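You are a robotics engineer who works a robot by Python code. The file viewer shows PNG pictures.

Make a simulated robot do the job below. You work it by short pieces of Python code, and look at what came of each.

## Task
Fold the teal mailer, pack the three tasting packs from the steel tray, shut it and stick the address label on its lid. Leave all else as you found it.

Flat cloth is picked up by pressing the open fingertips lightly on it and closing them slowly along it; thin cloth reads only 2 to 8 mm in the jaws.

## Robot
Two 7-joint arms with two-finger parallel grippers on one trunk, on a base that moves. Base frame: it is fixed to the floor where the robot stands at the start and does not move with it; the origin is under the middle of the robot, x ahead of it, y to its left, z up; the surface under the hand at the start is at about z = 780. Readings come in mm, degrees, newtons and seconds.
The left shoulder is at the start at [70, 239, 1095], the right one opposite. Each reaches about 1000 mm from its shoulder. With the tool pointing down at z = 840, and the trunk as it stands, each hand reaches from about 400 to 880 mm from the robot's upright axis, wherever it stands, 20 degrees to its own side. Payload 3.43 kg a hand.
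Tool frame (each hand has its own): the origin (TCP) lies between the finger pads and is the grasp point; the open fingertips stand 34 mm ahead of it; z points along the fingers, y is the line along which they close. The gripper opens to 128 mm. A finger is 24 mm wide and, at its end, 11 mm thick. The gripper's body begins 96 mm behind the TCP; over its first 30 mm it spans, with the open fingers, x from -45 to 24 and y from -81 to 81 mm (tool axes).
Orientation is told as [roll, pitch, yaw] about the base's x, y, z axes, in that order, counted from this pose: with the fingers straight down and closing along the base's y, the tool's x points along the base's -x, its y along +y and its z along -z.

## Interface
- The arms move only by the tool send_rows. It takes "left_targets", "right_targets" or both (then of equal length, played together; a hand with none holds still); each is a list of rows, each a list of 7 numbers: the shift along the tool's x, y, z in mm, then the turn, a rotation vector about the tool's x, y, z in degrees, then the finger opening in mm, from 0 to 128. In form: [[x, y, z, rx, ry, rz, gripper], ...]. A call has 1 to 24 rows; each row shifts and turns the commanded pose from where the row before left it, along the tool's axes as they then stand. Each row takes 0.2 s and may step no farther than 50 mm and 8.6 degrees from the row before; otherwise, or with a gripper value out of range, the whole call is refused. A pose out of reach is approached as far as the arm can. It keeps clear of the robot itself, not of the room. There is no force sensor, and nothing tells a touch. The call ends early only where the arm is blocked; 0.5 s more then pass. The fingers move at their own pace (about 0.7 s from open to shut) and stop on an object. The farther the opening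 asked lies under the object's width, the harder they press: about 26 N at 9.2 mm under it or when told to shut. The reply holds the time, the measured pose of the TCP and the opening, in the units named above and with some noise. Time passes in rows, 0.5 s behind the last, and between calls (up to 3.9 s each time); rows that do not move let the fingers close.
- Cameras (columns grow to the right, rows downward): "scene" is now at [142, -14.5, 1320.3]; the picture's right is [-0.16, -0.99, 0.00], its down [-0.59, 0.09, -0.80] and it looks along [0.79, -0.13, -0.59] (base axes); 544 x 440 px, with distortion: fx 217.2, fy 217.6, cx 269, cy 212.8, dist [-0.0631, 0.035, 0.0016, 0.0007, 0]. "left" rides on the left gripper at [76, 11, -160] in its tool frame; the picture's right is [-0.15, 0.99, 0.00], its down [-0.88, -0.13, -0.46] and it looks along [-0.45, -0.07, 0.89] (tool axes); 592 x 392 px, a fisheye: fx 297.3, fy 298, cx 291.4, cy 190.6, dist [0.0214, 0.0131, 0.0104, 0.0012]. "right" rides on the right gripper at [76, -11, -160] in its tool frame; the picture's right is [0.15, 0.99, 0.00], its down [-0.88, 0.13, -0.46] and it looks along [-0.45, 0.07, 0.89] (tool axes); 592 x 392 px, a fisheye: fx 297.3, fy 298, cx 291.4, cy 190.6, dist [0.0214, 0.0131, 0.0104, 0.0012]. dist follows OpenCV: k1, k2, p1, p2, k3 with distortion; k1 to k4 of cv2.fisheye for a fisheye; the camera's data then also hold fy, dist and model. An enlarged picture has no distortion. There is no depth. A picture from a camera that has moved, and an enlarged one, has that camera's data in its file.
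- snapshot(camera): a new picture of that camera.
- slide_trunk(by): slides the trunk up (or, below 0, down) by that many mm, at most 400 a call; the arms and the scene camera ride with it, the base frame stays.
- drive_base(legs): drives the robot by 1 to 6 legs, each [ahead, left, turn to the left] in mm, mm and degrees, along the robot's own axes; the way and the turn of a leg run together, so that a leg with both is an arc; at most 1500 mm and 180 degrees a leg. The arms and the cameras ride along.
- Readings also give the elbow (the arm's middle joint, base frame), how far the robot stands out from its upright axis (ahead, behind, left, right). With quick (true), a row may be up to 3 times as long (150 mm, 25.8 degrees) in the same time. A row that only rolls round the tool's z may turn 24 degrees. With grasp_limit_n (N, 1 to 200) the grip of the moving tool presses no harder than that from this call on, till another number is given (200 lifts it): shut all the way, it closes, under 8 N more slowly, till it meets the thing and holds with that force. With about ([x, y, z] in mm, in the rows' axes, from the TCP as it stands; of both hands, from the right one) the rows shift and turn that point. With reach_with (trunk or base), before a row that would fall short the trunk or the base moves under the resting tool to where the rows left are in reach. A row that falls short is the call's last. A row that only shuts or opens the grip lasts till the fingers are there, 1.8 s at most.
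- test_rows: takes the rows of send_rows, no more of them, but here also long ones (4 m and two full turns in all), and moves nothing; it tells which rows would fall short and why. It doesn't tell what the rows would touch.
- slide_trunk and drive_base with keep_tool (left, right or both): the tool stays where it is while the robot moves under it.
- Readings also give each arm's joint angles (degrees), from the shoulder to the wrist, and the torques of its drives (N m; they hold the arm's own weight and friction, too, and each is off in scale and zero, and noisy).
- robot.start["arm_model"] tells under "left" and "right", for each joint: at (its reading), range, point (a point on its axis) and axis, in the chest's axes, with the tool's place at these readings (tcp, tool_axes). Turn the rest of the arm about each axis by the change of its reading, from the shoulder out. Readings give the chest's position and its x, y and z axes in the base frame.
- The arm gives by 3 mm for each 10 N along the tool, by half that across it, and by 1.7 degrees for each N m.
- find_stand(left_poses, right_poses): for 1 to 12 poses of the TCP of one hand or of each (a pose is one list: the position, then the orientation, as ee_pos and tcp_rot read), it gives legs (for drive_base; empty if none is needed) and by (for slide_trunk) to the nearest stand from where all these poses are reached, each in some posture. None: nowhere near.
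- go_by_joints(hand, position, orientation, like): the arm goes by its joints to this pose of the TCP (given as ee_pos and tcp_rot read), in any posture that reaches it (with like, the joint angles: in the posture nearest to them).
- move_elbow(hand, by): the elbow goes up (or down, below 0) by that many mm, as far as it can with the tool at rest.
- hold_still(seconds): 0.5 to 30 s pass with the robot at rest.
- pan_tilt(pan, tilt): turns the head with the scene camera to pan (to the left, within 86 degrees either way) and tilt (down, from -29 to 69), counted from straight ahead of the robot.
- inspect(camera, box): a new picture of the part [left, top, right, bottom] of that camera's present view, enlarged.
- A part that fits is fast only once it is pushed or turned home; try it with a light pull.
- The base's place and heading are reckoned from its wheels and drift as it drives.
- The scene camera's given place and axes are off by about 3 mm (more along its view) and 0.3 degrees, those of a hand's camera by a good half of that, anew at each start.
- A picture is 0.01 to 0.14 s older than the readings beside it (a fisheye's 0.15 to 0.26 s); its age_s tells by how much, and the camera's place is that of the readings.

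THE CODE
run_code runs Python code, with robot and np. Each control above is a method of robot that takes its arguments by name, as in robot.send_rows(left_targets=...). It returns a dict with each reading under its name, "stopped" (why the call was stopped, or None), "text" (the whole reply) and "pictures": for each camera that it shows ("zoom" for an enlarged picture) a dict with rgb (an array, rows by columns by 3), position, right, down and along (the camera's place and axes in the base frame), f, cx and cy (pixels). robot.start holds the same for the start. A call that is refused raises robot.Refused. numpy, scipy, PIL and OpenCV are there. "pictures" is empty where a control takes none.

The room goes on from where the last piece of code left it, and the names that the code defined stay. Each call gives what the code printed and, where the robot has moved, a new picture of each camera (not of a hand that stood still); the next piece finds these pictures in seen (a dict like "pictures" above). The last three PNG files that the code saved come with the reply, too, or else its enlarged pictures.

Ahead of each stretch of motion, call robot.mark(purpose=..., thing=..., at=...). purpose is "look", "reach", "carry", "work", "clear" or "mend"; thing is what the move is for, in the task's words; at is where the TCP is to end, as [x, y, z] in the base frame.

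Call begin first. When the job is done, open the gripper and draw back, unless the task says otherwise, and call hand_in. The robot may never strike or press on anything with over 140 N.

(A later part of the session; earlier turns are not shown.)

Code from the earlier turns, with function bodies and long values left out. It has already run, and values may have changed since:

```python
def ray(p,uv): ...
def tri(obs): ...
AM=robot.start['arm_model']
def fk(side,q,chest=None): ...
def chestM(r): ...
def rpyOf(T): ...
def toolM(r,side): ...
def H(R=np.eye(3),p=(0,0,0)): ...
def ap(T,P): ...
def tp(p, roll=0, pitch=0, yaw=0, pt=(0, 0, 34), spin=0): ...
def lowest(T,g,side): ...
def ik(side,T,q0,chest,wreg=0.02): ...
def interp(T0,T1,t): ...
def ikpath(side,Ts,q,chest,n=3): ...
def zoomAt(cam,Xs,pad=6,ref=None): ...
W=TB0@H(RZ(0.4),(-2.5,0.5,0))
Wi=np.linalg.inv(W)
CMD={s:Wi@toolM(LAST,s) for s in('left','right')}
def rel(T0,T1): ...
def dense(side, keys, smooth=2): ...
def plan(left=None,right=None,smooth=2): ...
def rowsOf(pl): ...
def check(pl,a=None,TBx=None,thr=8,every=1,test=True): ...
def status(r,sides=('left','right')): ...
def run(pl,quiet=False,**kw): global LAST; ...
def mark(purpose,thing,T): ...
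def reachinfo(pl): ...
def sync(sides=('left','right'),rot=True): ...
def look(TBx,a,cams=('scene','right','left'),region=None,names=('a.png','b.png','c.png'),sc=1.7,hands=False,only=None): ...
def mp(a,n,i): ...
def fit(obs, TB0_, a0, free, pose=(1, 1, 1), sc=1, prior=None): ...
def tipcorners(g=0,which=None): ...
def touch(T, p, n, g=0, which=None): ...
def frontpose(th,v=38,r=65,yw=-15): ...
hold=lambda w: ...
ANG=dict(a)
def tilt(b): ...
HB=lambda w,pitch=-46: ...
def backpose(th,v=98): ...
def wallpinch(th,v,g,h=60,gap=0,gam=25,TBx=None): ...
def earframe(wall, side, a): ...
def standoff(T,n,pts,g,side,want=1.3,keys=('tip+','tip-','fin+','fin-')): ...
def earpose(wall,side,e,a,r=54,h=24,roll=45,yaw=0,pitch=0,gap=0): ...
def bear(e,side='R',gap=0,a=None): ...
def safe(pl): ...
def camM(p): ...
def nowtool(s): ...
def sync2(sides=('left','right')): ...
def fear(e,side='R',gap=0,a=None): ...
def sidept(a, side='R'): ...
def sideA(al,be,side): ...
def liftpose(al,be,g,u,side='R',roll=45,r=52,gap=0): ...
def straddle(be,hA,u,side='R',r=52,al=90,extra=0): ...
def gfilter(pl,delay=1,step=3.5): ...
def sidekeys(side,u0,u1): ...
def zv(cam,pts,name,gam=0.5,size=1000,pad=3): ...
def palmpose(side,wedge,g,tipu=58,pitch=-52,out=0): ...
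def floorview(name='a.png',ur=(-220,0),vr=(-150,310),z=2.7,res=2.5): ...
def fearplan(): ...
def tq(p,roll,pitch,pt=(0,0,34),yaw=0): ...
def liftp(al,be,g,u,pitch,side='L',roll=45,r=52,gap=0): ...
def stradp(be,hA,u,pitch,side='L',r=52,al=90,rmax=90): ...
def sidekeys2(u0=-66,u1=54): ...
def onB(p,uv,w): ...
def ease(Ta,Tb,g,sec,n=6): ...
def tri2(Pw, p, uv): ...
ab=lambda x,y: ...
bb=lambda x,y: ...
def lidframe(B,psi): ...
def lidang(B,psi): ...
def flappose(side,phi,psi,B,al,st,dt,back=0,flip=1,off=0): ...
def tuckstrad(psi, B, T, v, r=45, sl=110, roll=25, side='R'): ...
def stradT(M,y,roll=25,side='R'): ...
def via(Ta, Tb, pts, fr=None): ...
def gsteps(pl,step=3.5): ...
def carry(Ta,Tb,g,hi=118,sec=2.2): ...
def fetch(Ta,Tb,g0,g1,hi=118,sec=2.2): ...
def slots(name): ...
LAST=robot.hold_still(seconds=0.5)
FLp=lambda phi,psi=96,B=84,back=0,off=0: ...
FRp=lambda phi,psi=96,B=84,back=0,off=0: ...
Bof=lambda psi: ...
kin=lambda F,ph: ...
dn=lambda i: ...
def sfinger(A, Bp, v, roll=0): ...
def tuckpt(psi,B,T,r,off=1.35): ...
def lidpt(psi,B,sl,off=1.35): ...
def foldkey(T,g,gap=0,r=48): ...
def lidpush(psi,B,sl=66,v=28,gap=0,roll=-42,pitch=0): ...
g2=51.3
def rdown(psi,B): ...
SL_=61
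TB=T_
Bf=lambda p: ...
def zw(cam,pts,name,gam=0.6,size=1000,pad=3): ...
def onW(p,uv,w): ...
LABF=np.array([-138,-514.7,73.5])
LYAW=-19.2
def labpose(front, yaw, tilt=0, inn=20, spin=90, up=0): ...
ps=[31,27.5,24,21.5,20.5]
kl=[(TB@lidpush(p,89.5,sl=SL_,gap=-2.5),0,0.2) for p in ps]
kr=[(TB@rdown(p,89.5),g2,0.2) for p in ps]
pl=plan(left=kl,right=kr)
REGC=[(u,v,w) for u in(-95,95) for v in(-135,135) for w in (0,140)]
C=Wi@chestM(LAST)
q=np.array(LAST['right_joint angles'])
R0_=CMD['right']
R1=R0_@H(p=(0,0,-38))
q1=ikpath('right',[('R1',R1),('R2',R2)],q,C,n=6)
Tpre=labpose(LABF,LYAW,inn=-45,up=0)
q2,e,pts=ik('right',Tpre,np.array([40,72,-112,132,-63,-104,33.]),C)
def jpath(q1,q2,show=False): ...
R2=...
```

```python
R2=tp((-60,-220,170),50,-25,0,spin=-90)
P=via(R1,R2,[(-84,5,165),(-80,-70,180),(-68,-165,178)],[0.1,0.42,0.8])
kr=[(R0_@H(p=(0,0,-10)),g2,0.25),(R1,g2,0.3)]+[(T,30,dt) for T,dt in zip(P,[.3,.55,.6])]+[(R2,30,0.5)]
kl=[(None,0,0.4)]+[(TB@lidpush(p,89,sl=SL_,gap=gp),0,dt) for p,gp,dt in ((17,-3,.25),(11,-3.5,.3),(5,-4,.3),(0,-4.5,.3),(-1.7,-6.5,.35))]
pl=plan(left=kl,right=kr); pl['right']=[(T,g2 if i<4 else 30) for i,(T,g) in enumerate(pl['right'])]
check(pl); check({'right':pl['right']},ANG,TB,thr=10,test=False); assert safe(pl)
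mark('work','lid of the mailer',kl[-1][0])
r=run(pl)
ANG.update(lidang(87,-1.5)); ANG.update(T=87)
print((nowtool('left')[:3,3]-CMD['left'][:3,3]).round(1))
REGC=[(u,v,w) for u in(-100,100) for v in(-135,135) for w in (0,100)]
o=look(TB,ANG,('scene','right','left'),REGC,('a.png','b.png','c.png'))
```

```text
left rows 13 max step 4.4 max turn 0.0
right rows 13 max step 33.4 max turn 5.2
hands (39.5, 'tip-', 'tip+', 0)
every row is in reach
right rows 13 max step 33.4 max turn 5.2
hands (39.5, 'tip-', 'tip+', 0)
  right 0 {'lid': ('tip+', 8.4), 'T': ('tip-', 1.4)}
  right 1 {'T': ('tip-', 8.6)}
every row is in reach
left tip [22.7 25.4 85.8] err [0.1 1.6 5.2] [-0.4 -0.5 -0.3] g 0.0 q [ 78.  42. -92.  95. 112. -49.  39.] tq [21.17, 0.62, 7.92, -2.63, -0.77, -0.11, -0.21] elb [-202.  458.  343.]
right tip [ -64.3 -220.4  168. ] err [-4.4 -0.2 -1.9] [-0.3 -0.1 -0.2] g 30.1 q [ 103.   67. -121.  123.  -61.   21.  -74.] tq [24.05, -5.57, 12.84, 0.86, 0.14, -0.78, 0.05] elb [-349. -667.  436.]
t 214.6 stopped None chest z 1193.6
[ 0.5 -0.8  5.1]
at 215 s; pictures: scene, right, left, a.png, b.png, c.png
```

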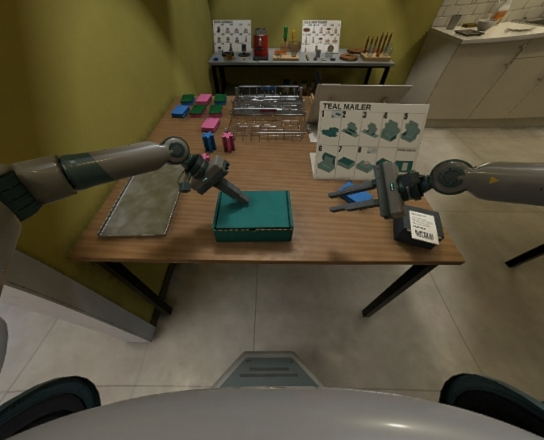

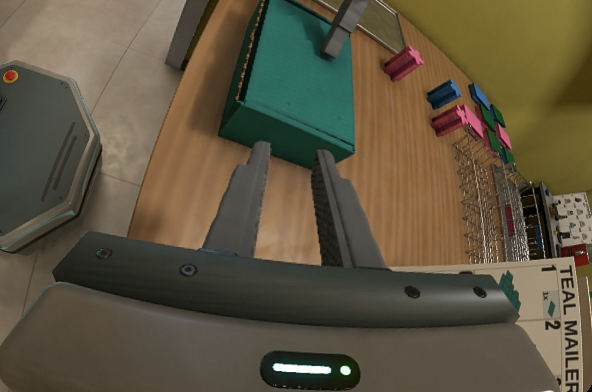

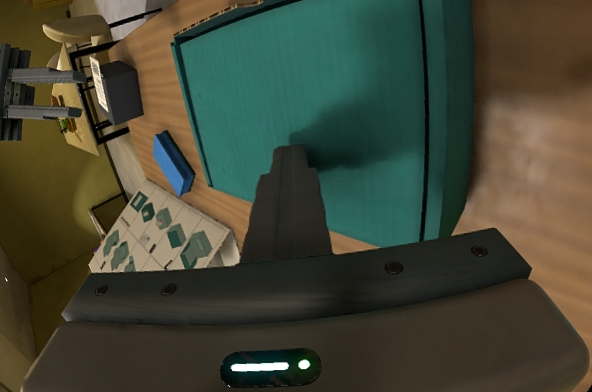

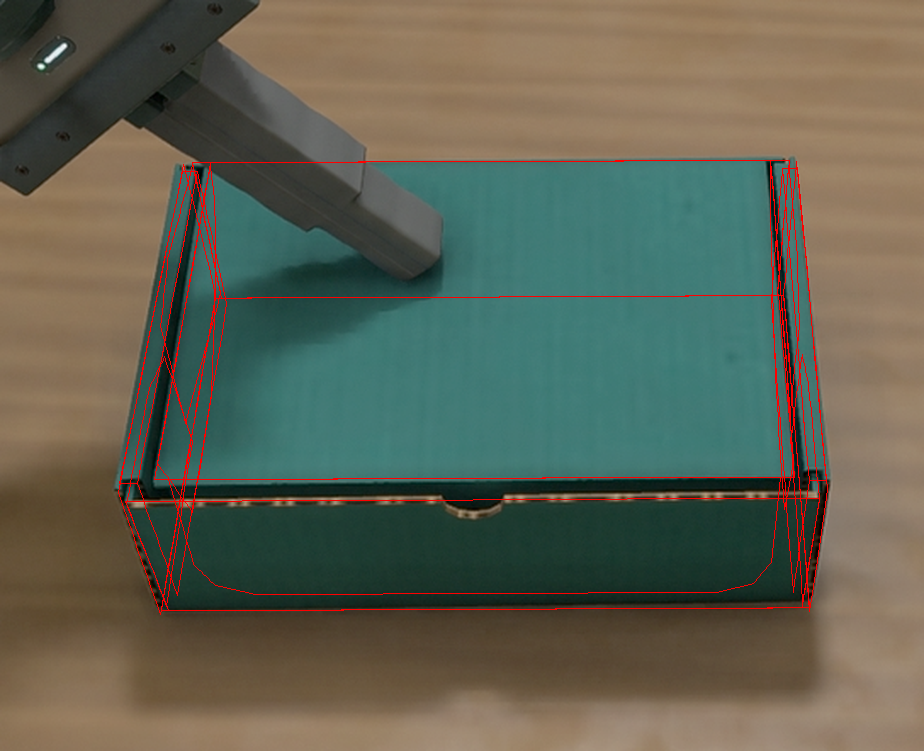

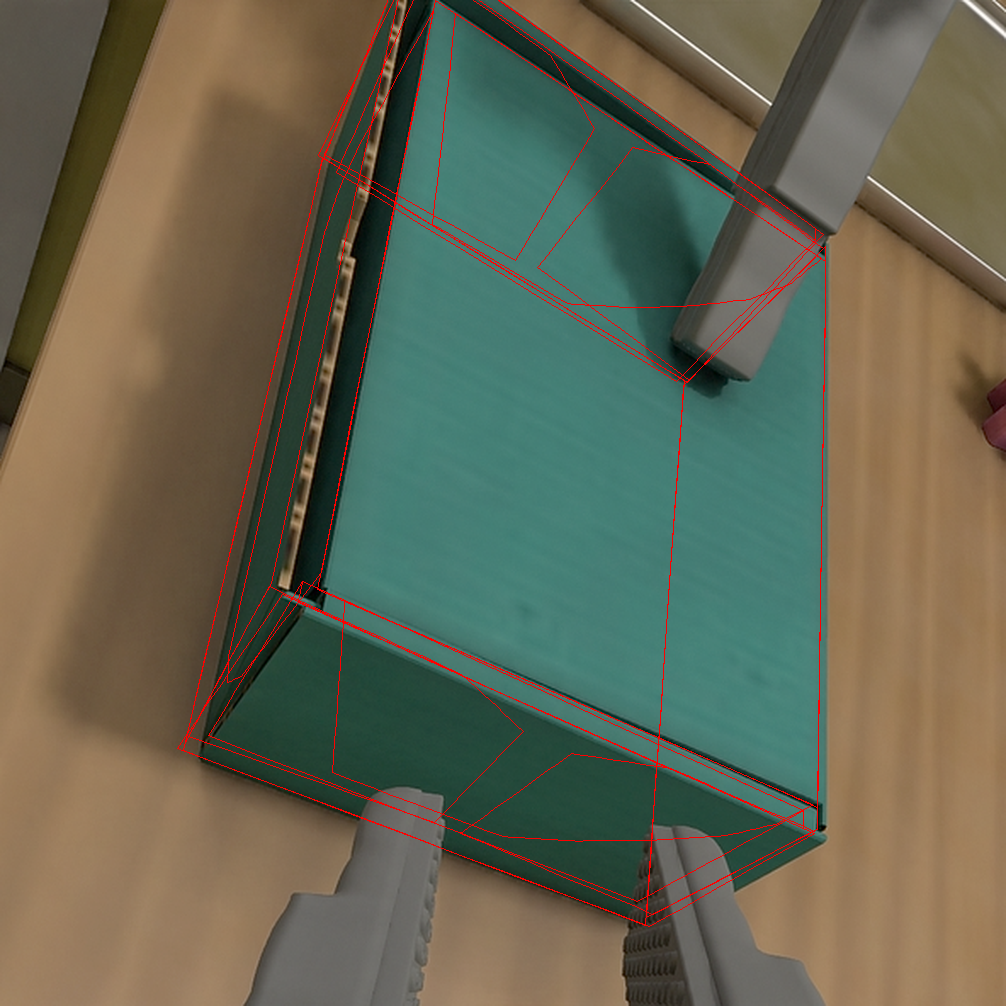

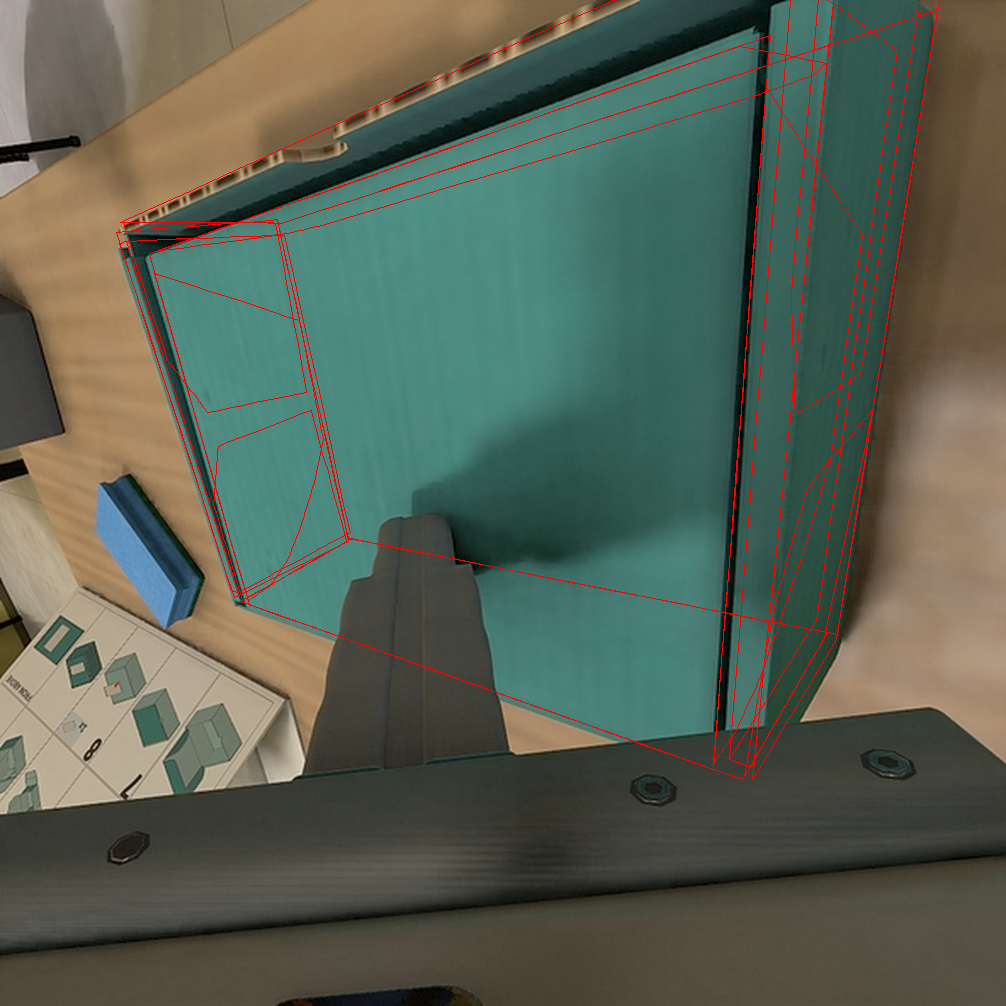

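```python
L0=CMD['left']; LH=TB@tp((42,-8,138),-4,0,0)
P=via(L0,LH,[ap(L0,(0,0,34))+(0,0,16),ap(TB,(38,10,122))],[0.02,0.5])
pl=plan(left=[(P[0],0,0.3),(P[1],0,0.5),(LH,0,0.6),(None,0,0.2)]); assert safe(pl)
mark('clear','lid of the mailer',LH)
r=run(pl)
o=look(TB,ANG,('scene','right','left'),REGC,('a.png','b.png','c.png'))
C=Wi@chestM(LAST); q1=np.array(LAST['right_joint angles'])
q2,e,pts=ik('right',Tpre,np.array([40,72,-112,132,-63,-104,33.]),C); print(q2.round(),e,jpath(q1,q2,True))
```

```text
every row is in reach
left tip [ 32.5  -2.  134. ] err [-0.3  1.9 -4. ] [-0.  -0.4 -0.2] g 0.0 q [ 100.   20. -106.   90.  100.  -74.   68.] tq [28.84, 0.58, 9.95, -2.86, -0.26, -0.05, -0.07] elb [-125.  312.  474.]
right tip [ -63.6 -220.1  166.6] err [-3.7  0.  -3.3] [-0.3 -0.1 -0.2] g 30.1 q [ 103.   67. -121.  123.  -62.   21.  -74.] tq [23.54, -5.11, 13.06, 0.47, 0.26, -0.71, 0.02] elb [-350. -667.  442.]
t 217.4 stopped None chest z 1193.1
   0.0 [ -68. -220.  169.] [ 0.28  0.76 -0.58] elb [-351. -667.  439.] low 149.3
   0.1 [ -55. -210.  159.] [ 0.39  0.79 -0.47] elb [-353. -668.  417.] low 141.0
   0.2 [ -43. -211.  150.] [ 0.5   0.78 -0.37] elb [-356. -670.  396.] low 135.8
   0.3 [ -35. -223.  141.] [ 0.62  0.73 -0.27] elb [-363. -671.  376.] low 126.5
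   0.4 [ -32. -244.  131.] [ 0.74  0.65 -0.19] elb [-371. -673.  357.] low 92.6
   0.5 [ -34. -274.  120.] [ 0.84  0.53 -0.13] elb [-381. -674.  339.] low 63.4
   0.6 [ -44. -312.  108.] [ 0.92  0.39 -0.08] elb [-393. -675.  323.] low 39.7
   0.7 [ -63. -356.   96.] [ 0.97  0.22 -0.05] elb [-407. -677.  308.] low 22.1
   0.8 [ -92. -404.   85.] [ 1.    0.04 -0.03] elb [-422. -678.  296.] low 10.7
   0.9 [-131. -452.   77.] [ 0.99 -0.15 -0.02] elb [-438. -679.  286.] low 5.4
   1.0 [-180. -500.   74.] [ 0.94 -0.33 -0.  ] elb [-455. -680.  277.] low 6.5
[  38.   72. -114.  132.  -64. -104.   33.] 0.00029053801750375806 (386, 317, 66, np.float64(74.0))
at 217 s; pictures: scene, left, a.png, b.png, c.png
```

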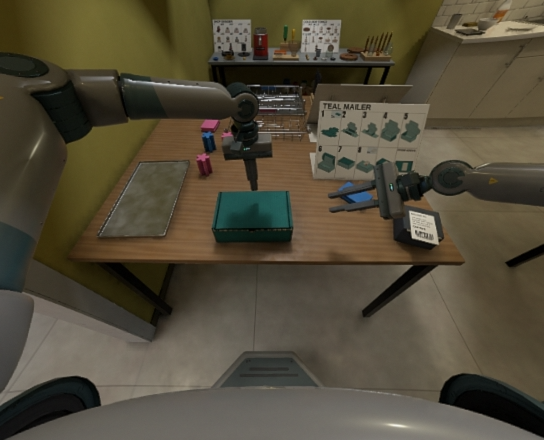

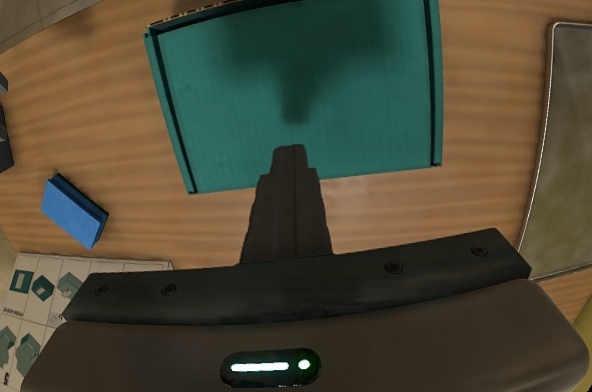

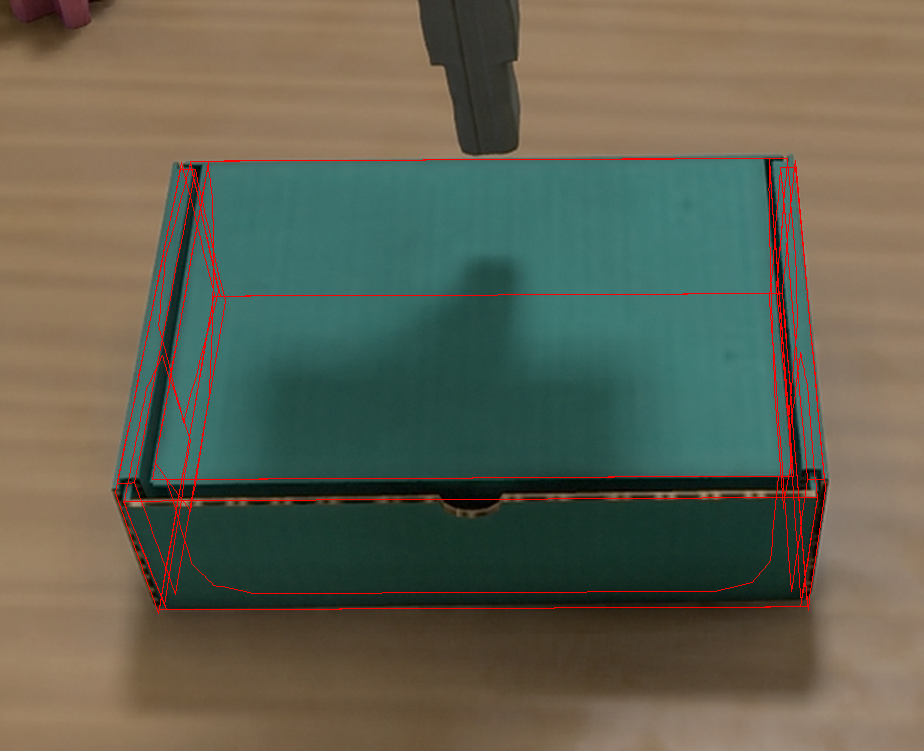

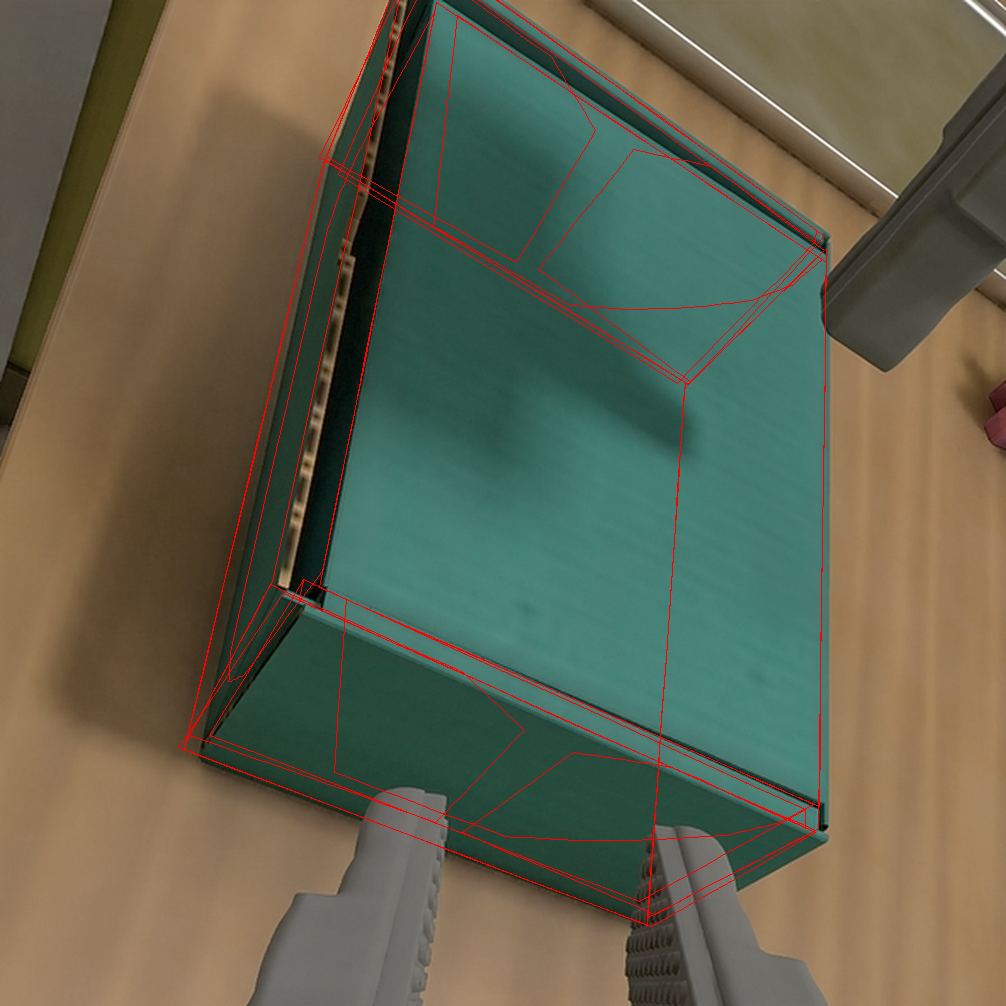

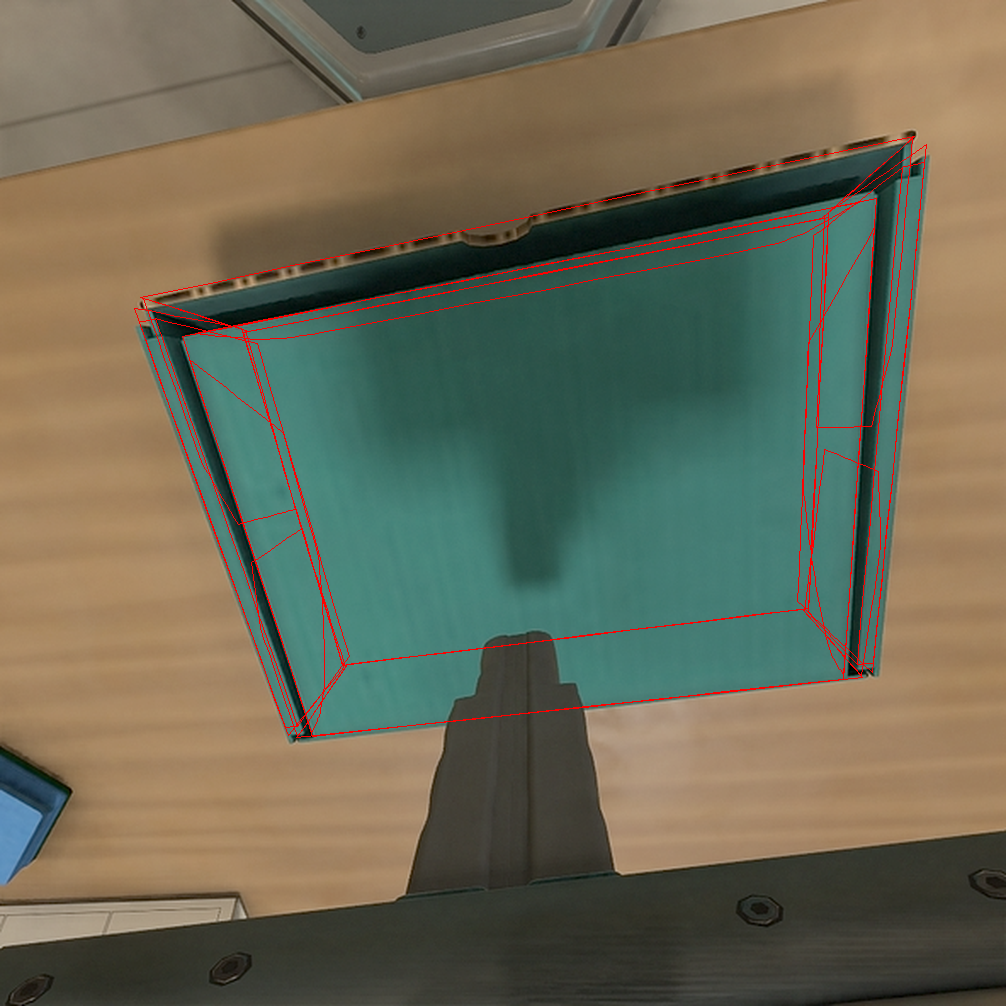

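```python
Tpre=labpose(LABF,LYAW,inn=-55,up=12)
q2,e,pts=ik('right',Tpre,np.array([36,72,-108,132,-63,-102,33.]),C); print(q2.round(),e,jpath(q1,q2,True))
Tb=W@Tpre
print(Tb[:3,3],rpyOf(Tb[:3,:3]) if True else None); print(LAST['right_tcp_rot'],rpyOf(toolM(LAST,'right')[:3,:3]))
```

```text
0.0 [ -68. -220.  169.] [ 0.28  0.76 -0.58] elb [-351. -667.  439.] low 149.3
   0.1 [ -57. -209.  159.] [ 0.39  0.79 -0.47] elb [-353. -669.  416.] low 141.2
   0.2 [ -48. -209.  151.] [ 0.5   0.79 -0.36] elb [-358. -671.  394.] low 136.6
   0.3 [ -41. -219.  143.] [ 0.62  0.74 -0.26] elb [-366. -672.  373.] low 127.9
   0.4 [ -39. -240.  135.] [ 0.73  0.66 -0.18] elb [-376. -674.  353.] low 95.1
   0.5 [ -43. -269.  125.] [ 0.83  0.54 -0.12] elb [-388. -676.  336.] low 67.2
   0.6 [ -53. -307.  115.] [ 0.92  0.4  -0.07] elb [-401. -677.  320.] low 45.1
   0.7 [ -73. -351.  105.] [ 0.97  0.23 -0.04] elb [-416. -679.  306.] low 29.1
   0.8 [-102. -399.   95.] [ 1.    0.04 -0.02] elb [-433. -681.  295.] low 19.3
   0.9 [-141. -448.   88.] [ 0.99 -0.14 -0.01] elb [-450. -682.  286.] low 15.8
   1.0 [-190. -497.   85.] [ 0.94 -0.33 -0.  ] elb [-468. -684.  280.] low 18.5
[  34.   73. -110.  135.  -65. -104.   31.] 0.0006875216494599723 (378, 314, 58, np.float64(85.0))
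[ 372.39137519 -260.55444829  865.5       ] [-90.           0.          58.50124991]
[35.9, 43.7, -75.8] [ 35.9  43.7 -75.8]
at 217 s; pictures: none, as the robot has not moved
```

```python
mark('reach','address label',labpose(LABF,LYAW))
LAST=robot.go_by_joints(hand='right',position=[float(x) for x in Tb[:3,3]],orientation=[float(x) for x in rpyOf(Tb)],like=[float(x) for x in q2])
print(LAST['stopped']); CMD['right']=Tpre; status(LAST)
print((nowtool('right')[:3,3]-CMD['right'][:3,3]).round(1))
LBR2=[(u,v,w) for u in(-165,-20) for v in(-600,-460) for w in(55,90)]
LR=zw('right',LBR2,'a.png'); LS=zw('scene',LBR2+[(-230,-480,110)],'b.png')
```

```text
None
left tip [ 32.4  -2.  133.9] err [-0.4  1.8 -4.1] [-0.  -0.4 -0.2] g 0.0 q [  99.   20. -106.   90.  100.  -74.   67.] tq [30.54, -0.77, 11.91, -4.4, -0.14, 0.0, -0.23] elb [-125.  312.  474.]
right tip [-189.1 -495.6   85.2] err [ 0.9  1.2 -0.3] [-0.   0.  -0.2] g 30.1 q [  28.   74. -105.  135.  -66. -103.   30.] tq [8.45, 8.78, 5.18, 4.58, -1.23, -0.58, 0.05] elb [-476. -682.  277.]
t 222.0 stopped None chest z 1196.5
[-0.7  2.2  0.9]
at 222 s; pictures: scene, right, a.png, b.png
```

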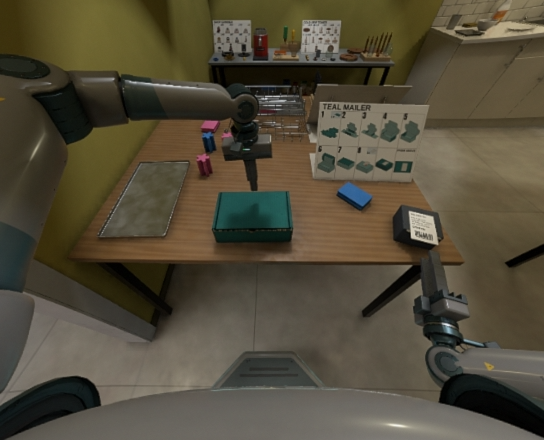

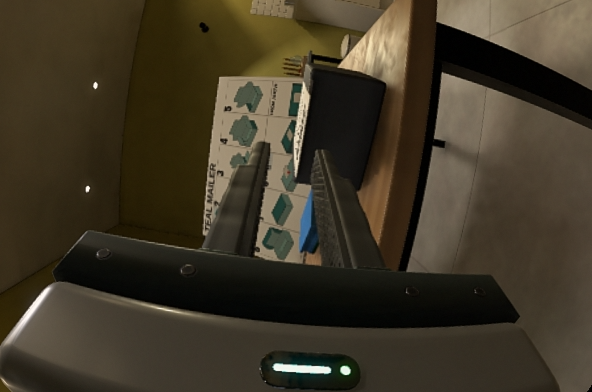

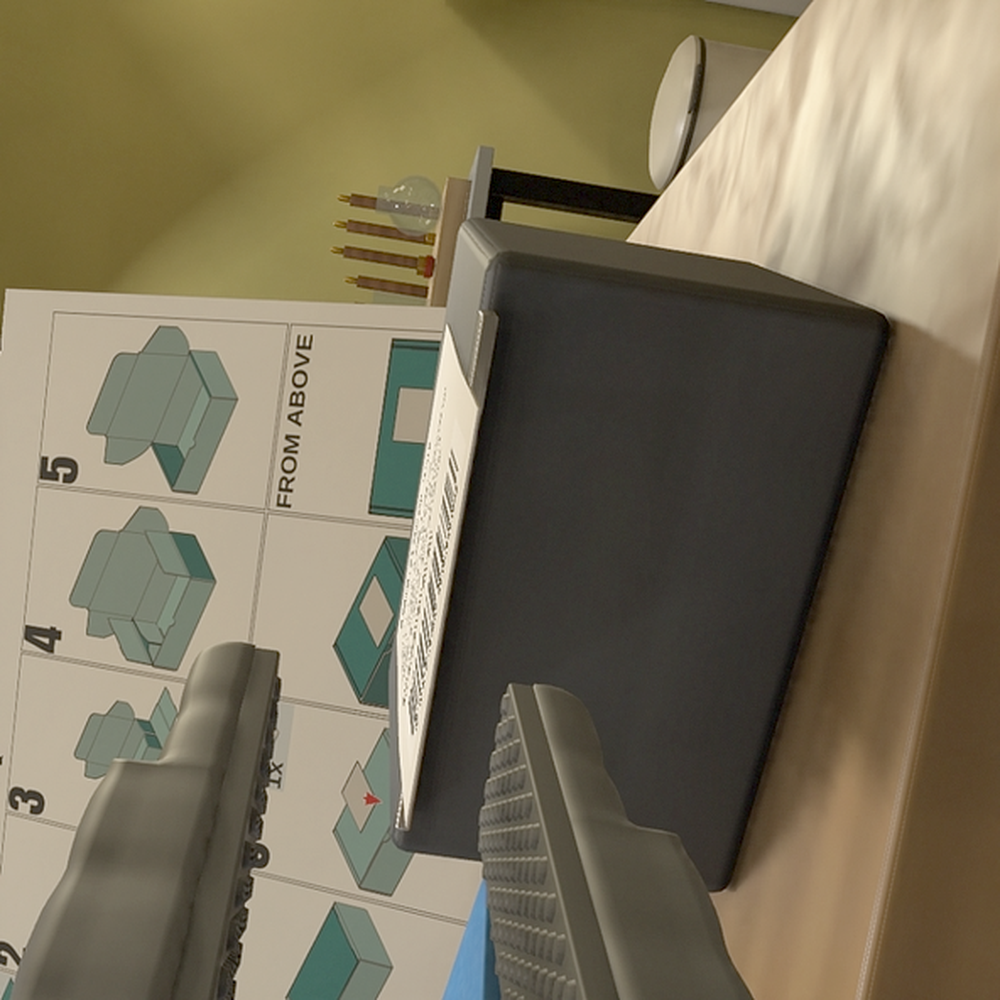

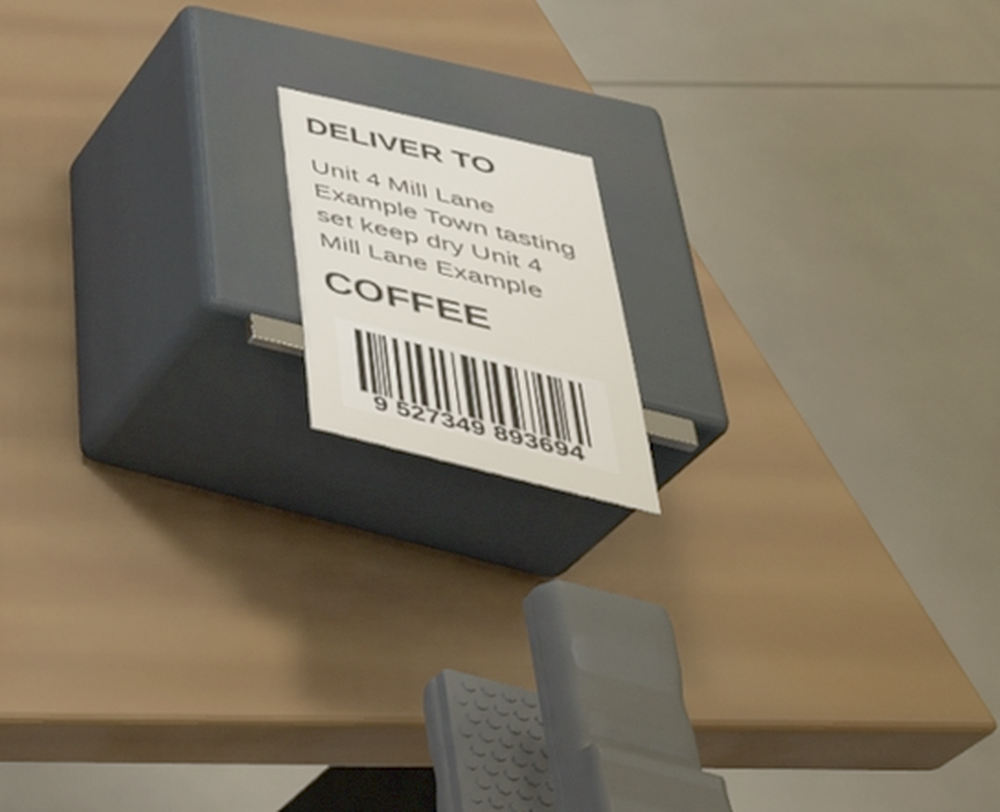

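```python
ks_=LS['rgb'].shape[1]/1000; kr_=LR['rgb'].shape[1]/1000; Cn={}
for nm,a,b in (('FR',(661,514),(477,399)),('FL',(310,427),(407,829)),('BR',(592,157),(447,325)),('BL',(278,87),(397,640)),('barR',(697,445),(495,313)),('footR',(556,577),(890,322))):
    X,e=tri([(LS,np.array(a)*ks_),(LR,np.array(b)*kr_)]); Cn[nm]=ap(Wi,X); print(nm,Cn[nm].round(1),np.round(e,1))
F_=(Cn['FR']+Cn['FL'])/2; B_=(Cn['BR']+Cn['BL'])/2; print(F_,B_,np.linalg.norm(B_-F_),np.degrees(np.arctan2(*(B_-F_)[1::-1])))
# in the hand's own frame, by the hand camera alone
Tn=nowtool('right'); d=(B_-F_)/np.linalg.norm(B_-F_)
print('bar beyond front edge',(Cn['barR']-F_)@d)
for nm,b in (('FR',(477,399)),('FL',(407,829))):
    o_=ap(Wi,LR['position']); r_=Wi[:3,:3]@ray(LR,np.array(b)*kr_); X=o_+r_*((F_-o_)@d)/(r_@d); print(nm,X.round(1))
```

```text
FR [-150.4 -551.2   76.2] [1. 1.]
FL [-125.2 -478.1   75.8] [0.2 0.2]
BR [ -43.2 -588.1   77. ] [0.5 0.5]
BL [ -18.2 -515.9   76.9] [0.3 0.3]
barR [-130.3 -570.7   74.1] [0.2 0.2]
footR [-125.3 -581.2    2.3] [0.4 0.4]
[-137.80929204 -514.62367806   75.98987877] [ -30.69125065 -551.99988381   76.91841945] 113.4553556904108 -19.23517717827251
bar beyond front edge 25.50602741348143
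FR [-150.8 -551.9   76.9]
FL [-125.1 -478.3   76. ]
at 222 s; pictures: none, as the robot has not moved
```

```python
sync2(('right',))
LABF=np.array([-137.9,-514.8,76.3])
GL=labpose(LABF,LYAW,inn=19)
pl=plan(right=[(labpose(LABF,LYAW,inn=-28,up=4),30,0.35),(labpose(LABF,LYAW,inn=2),30,0.35),(GL,30,0.35)]); pl['right']+=[(GL,30),(GL,0)]
assert safe(pl)
r=run(pl,grasp_limit_n=200)
print((nowtool('right')[:3,3]-CMD['right'][:3,3]).round(1))
LR=zw('right',LBR2,'a.png'); LS=zw('scene',LBR2+[(-230,-480,110)],'b.png')
```

```text
every row is in reach
left tip [ 32.3  -2.1 134. ] err [-0.5  1.8 -4. ] [-0.  -0.4 -0.2] g 0.0 q [ 100.   20. -106.   90.  100.  -74.   67.] tq [30.02, 0.38, 12.3, -3.48, -0.13, -0.04, -0.12] elb [-125.  312.  474.]
right tip [-119.1 -523.4   76.4] err [ 0.9 -2.2 -0. ] [-0.  -0.1 -0.2] g 0.1 q [  36.   74. -101.  128.  -58.  -94.   34.] tq [11.16, 7.8, 7.65, 3.47, -1.24, -0.62, -0.05] elb [-462. -684.  288.]
t 224.2 stopped None chest z 1195.8
[ 0.3 -0.5 -1. ]
at 224 s; pictures: scene, right, a.png, b.png
```

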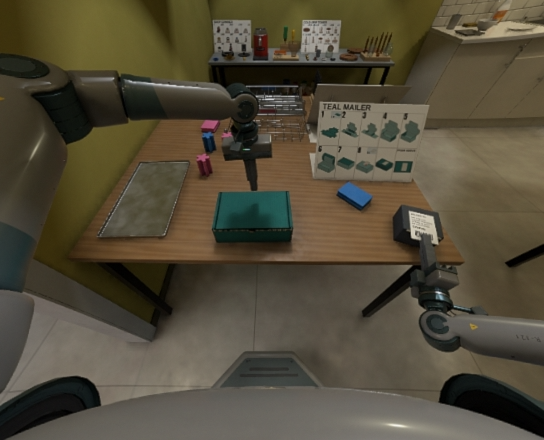

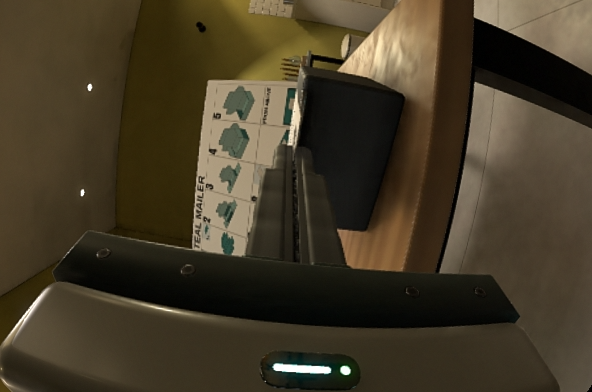

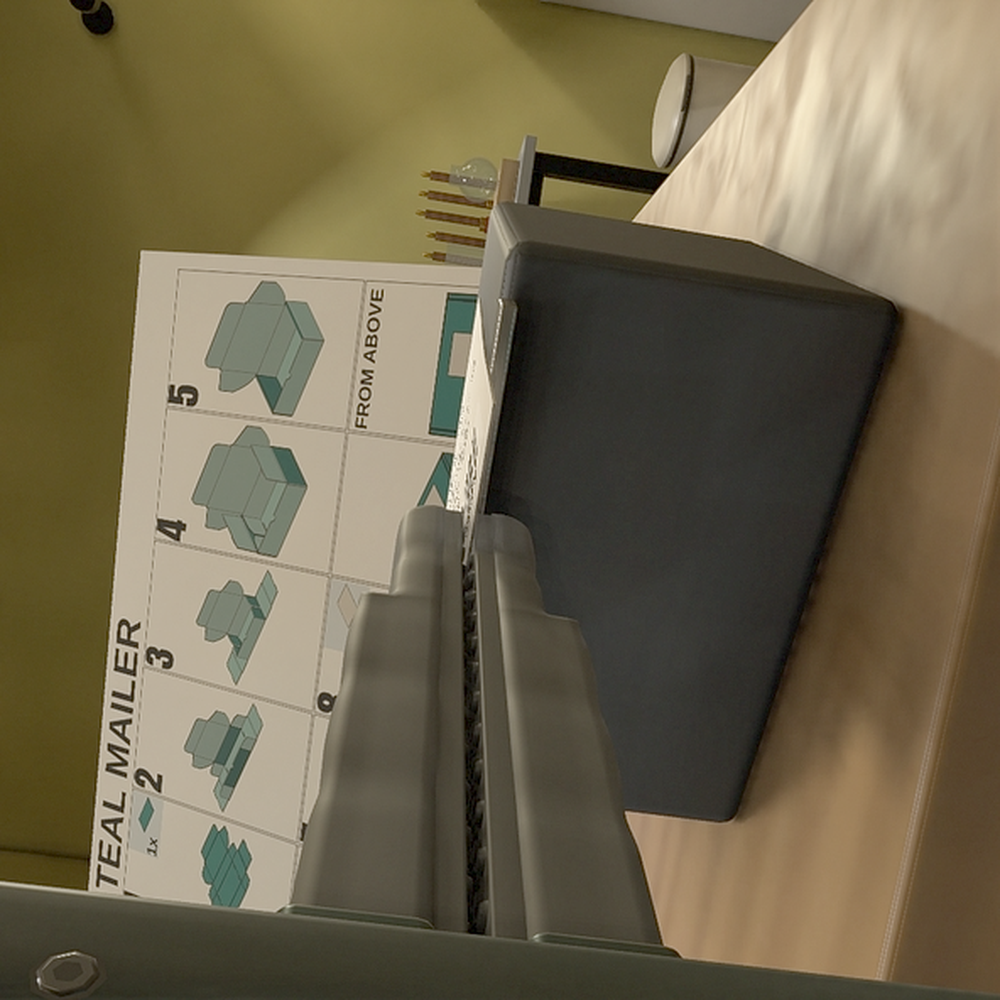

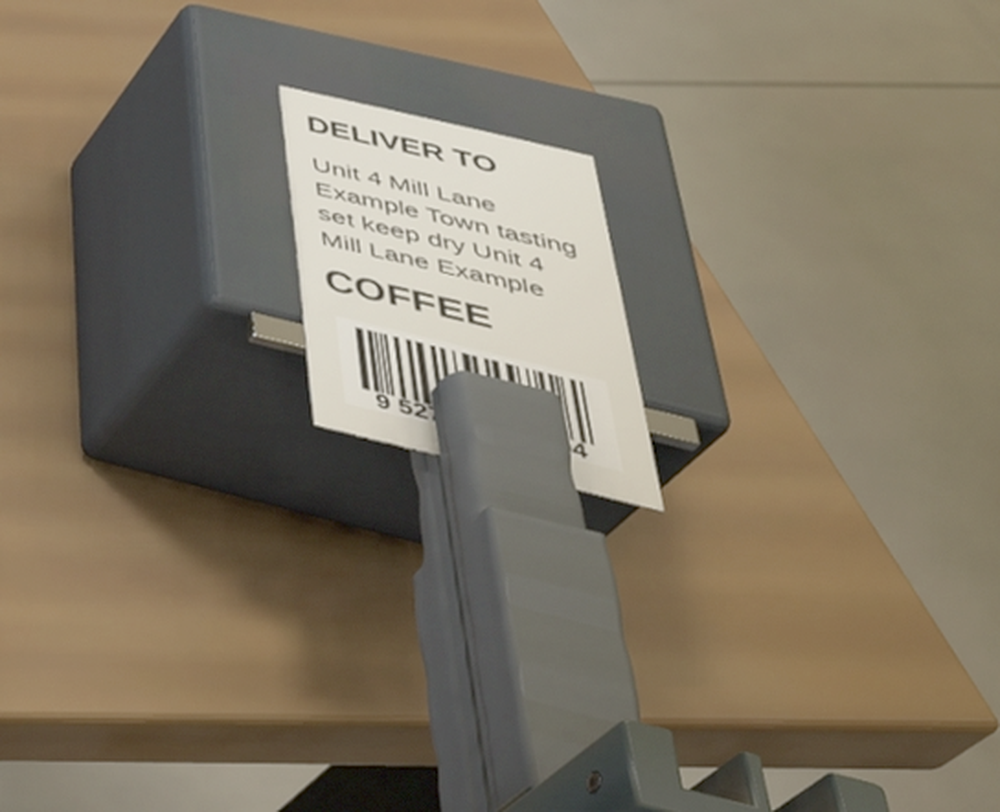

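```python
G1=labpose(LABF,LYAW,inn=21,up=28)
mark('work','address label, peel it off',G1)
r=run(plan(right=[(labpose(LABF,LYAW,inn=19.5,up=10),0,0.4),(G1,0,0.5),(None,0,0.2)]))
print((nowtool('right')[:3,3]-CMD['right'][:3,3]).round(1))
LBR3=[(u,v,w) for u in(-165,-20) for v in(-600,-460) for w in(55,115)]
LR=zw('right',LBR3,'a.png'); LS=zw('scene',LBR3,'b.png'); LL=zw('left',LBR3,'c.png')
```

```text
left tip [ 32.4  -2.  133.9] err [-0.4  1.8 -4.1] [-0.  -0.4 -0.2] g 0.0 q [ 100.   20. -106.   90.  100.  -74.   67.] tq [29.64, -0.36, 12.2, -2.96, -0.41, -0.11, -0.27] elb [-125.  312.  474.]
right tip [-117.2 -523.6  103.3] err [ 0.9 -1.8 -1. ] [-0.   0.  -0.2] g 0.2 q [  37.   76. -100.  131.  -56.  -93.   32.] tq [11.75, 8.55, 7.46, 4.44, -1.36, -0.69, 0.07] elb [-466. -691.  304.]
t 225.9 stopped None chest z 1195.8
[ 1.4 -0.4 -0.8]
Traceback (most recent call last):
  File "code134", line 7, in <module>
    LR=zw('right',LBR3,'a.png'); LS=zw('scene',LBR3,'b.png'); LL=zw('left',LBR3,'c.png')
                                                                 ~~^^^^^^^^^^^^^^^^^^^^^
  File "code122", line 5, in zw
    p=zoomAt(cam,ap(W,pts),pad=pad,ref=ref); im=Image.fromarray((255*(p['rgb']/255.)**gam).astype(np.uint8))
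                                                                      ~^^^^^^^
TypeError: 'NoneType' object is not subscriptable
at 226 s; pictures: scene, right, a.png, b.png
```

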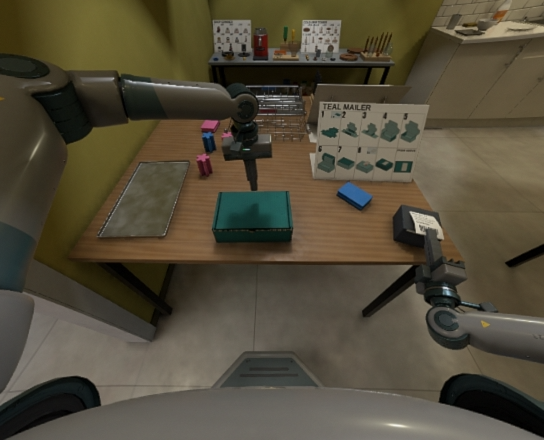

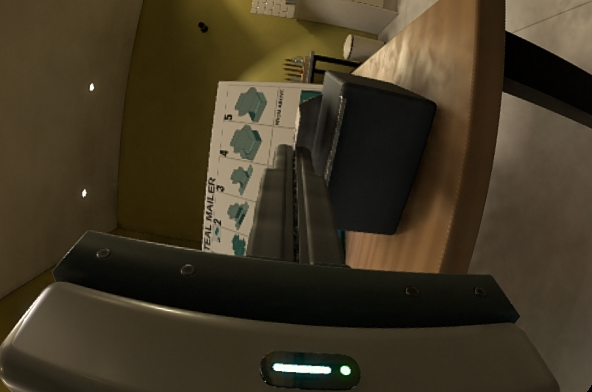

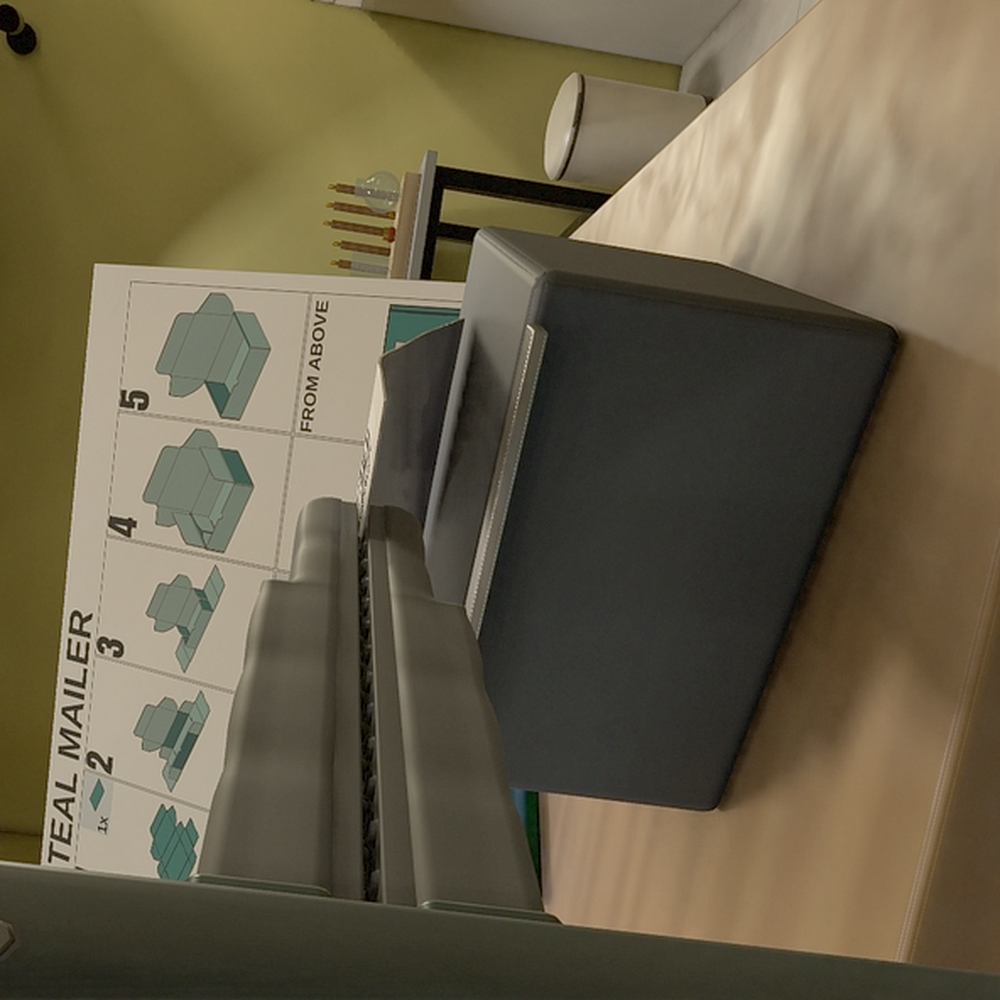

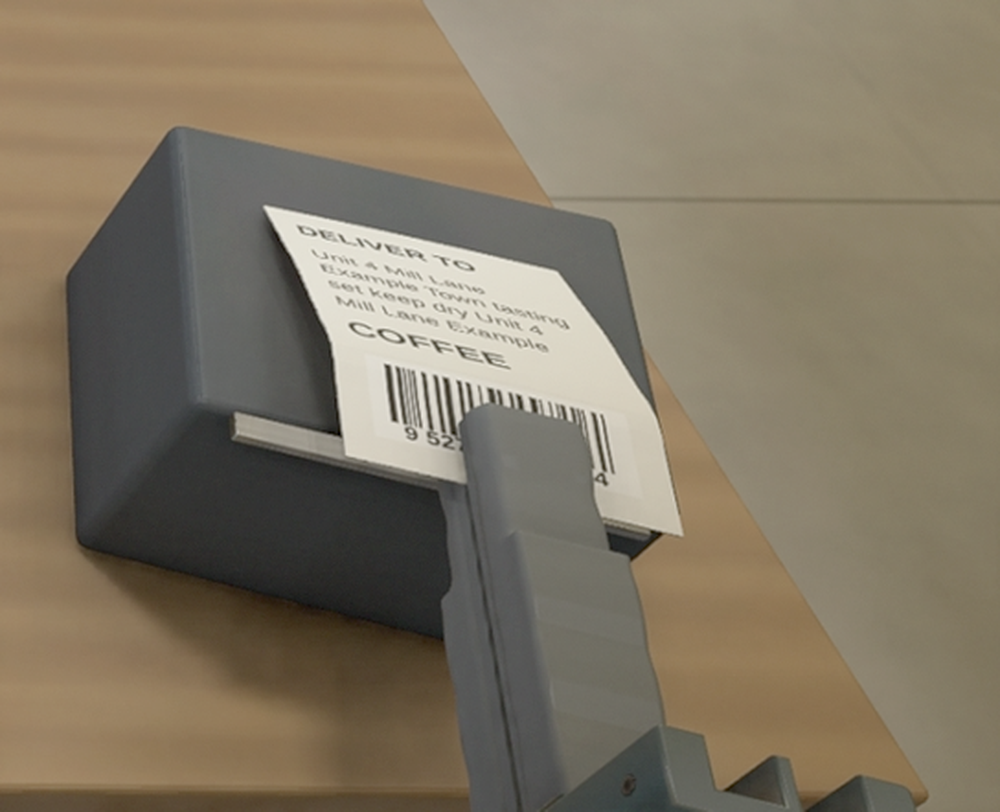

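```python
Tn=nowtool('right'); Ti=np.linalg.inv(Tn)
for nm,a,b in (('FR',(683,536),(383,357)),('BR',(558,271),(464,320))):
    X,e=tri([(LS,np.array(a)*ks_),(LR,np.array(b)*kr_)]); X=ap(Wi,X); print(nm,X.round(1),np.round(e,1),'tool',ap(Ti,X).round(1))
print(Cn['BR'])
# right edge of the label, taken to lie in the vertical plane through it
n=np.array([np.sin(np.radians(-LYAW)),np.cos(np.radians(LYAW)),0]); 
for uv in ((683,536),(657,420),(610,345),(558,271)):
    o_=ap(Wi,LS['position']); r_=Wi[:3,:3]@ray(LS,np.array(uv)*ks_); X=o_+r_*((Cn['FR']-o_)@n)/(r_@n); print(X.round(1),((X-Cn['FR'])@d).round(1))
for uv in ((345,456),(331,345),(302,277),(263,205)):
    o_=ap(Wi,LS['position']); r_=Wi[:3,:3]@ray(LS,np.array(uv)*ks_); X=o_+r_*((Cn['FL']-o_)@n)/(r_@n); print(X.round(1),((X-Cn['FL'])@d).round(1))
p=zw('right',[(-140,-560,110),(-35,-590,70),(-60,-540,70),(-60,-540,110)],'a.png')
```

```text
FR [-147.4 -556.1  102.3] [3.5 3.5] tool [42.2  1.2 16.2]
BR [ -46.  -587.3   78.6] [0.5 0.5] tool [ 38.1  25.1 122.2]
[ -43.16432935 -588.05102654   76.97363615]
[-148.2 -551.9  101.6] 2.6
[-113.3 -564.1  101.6] 39.5
[ -81.4 -575.2   91. ] 73.2
[ -45.2 -587.8   77.3] 111.4
[-124.3 -478.4  102.7] 1.1
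[ -89.4 -490.6  102.7] 38.2
[ -59.3 -501.    93.4] 69.9
[ -21.2 -514.3   78.6] 110.1
at 226 s; pictures: a.png
```

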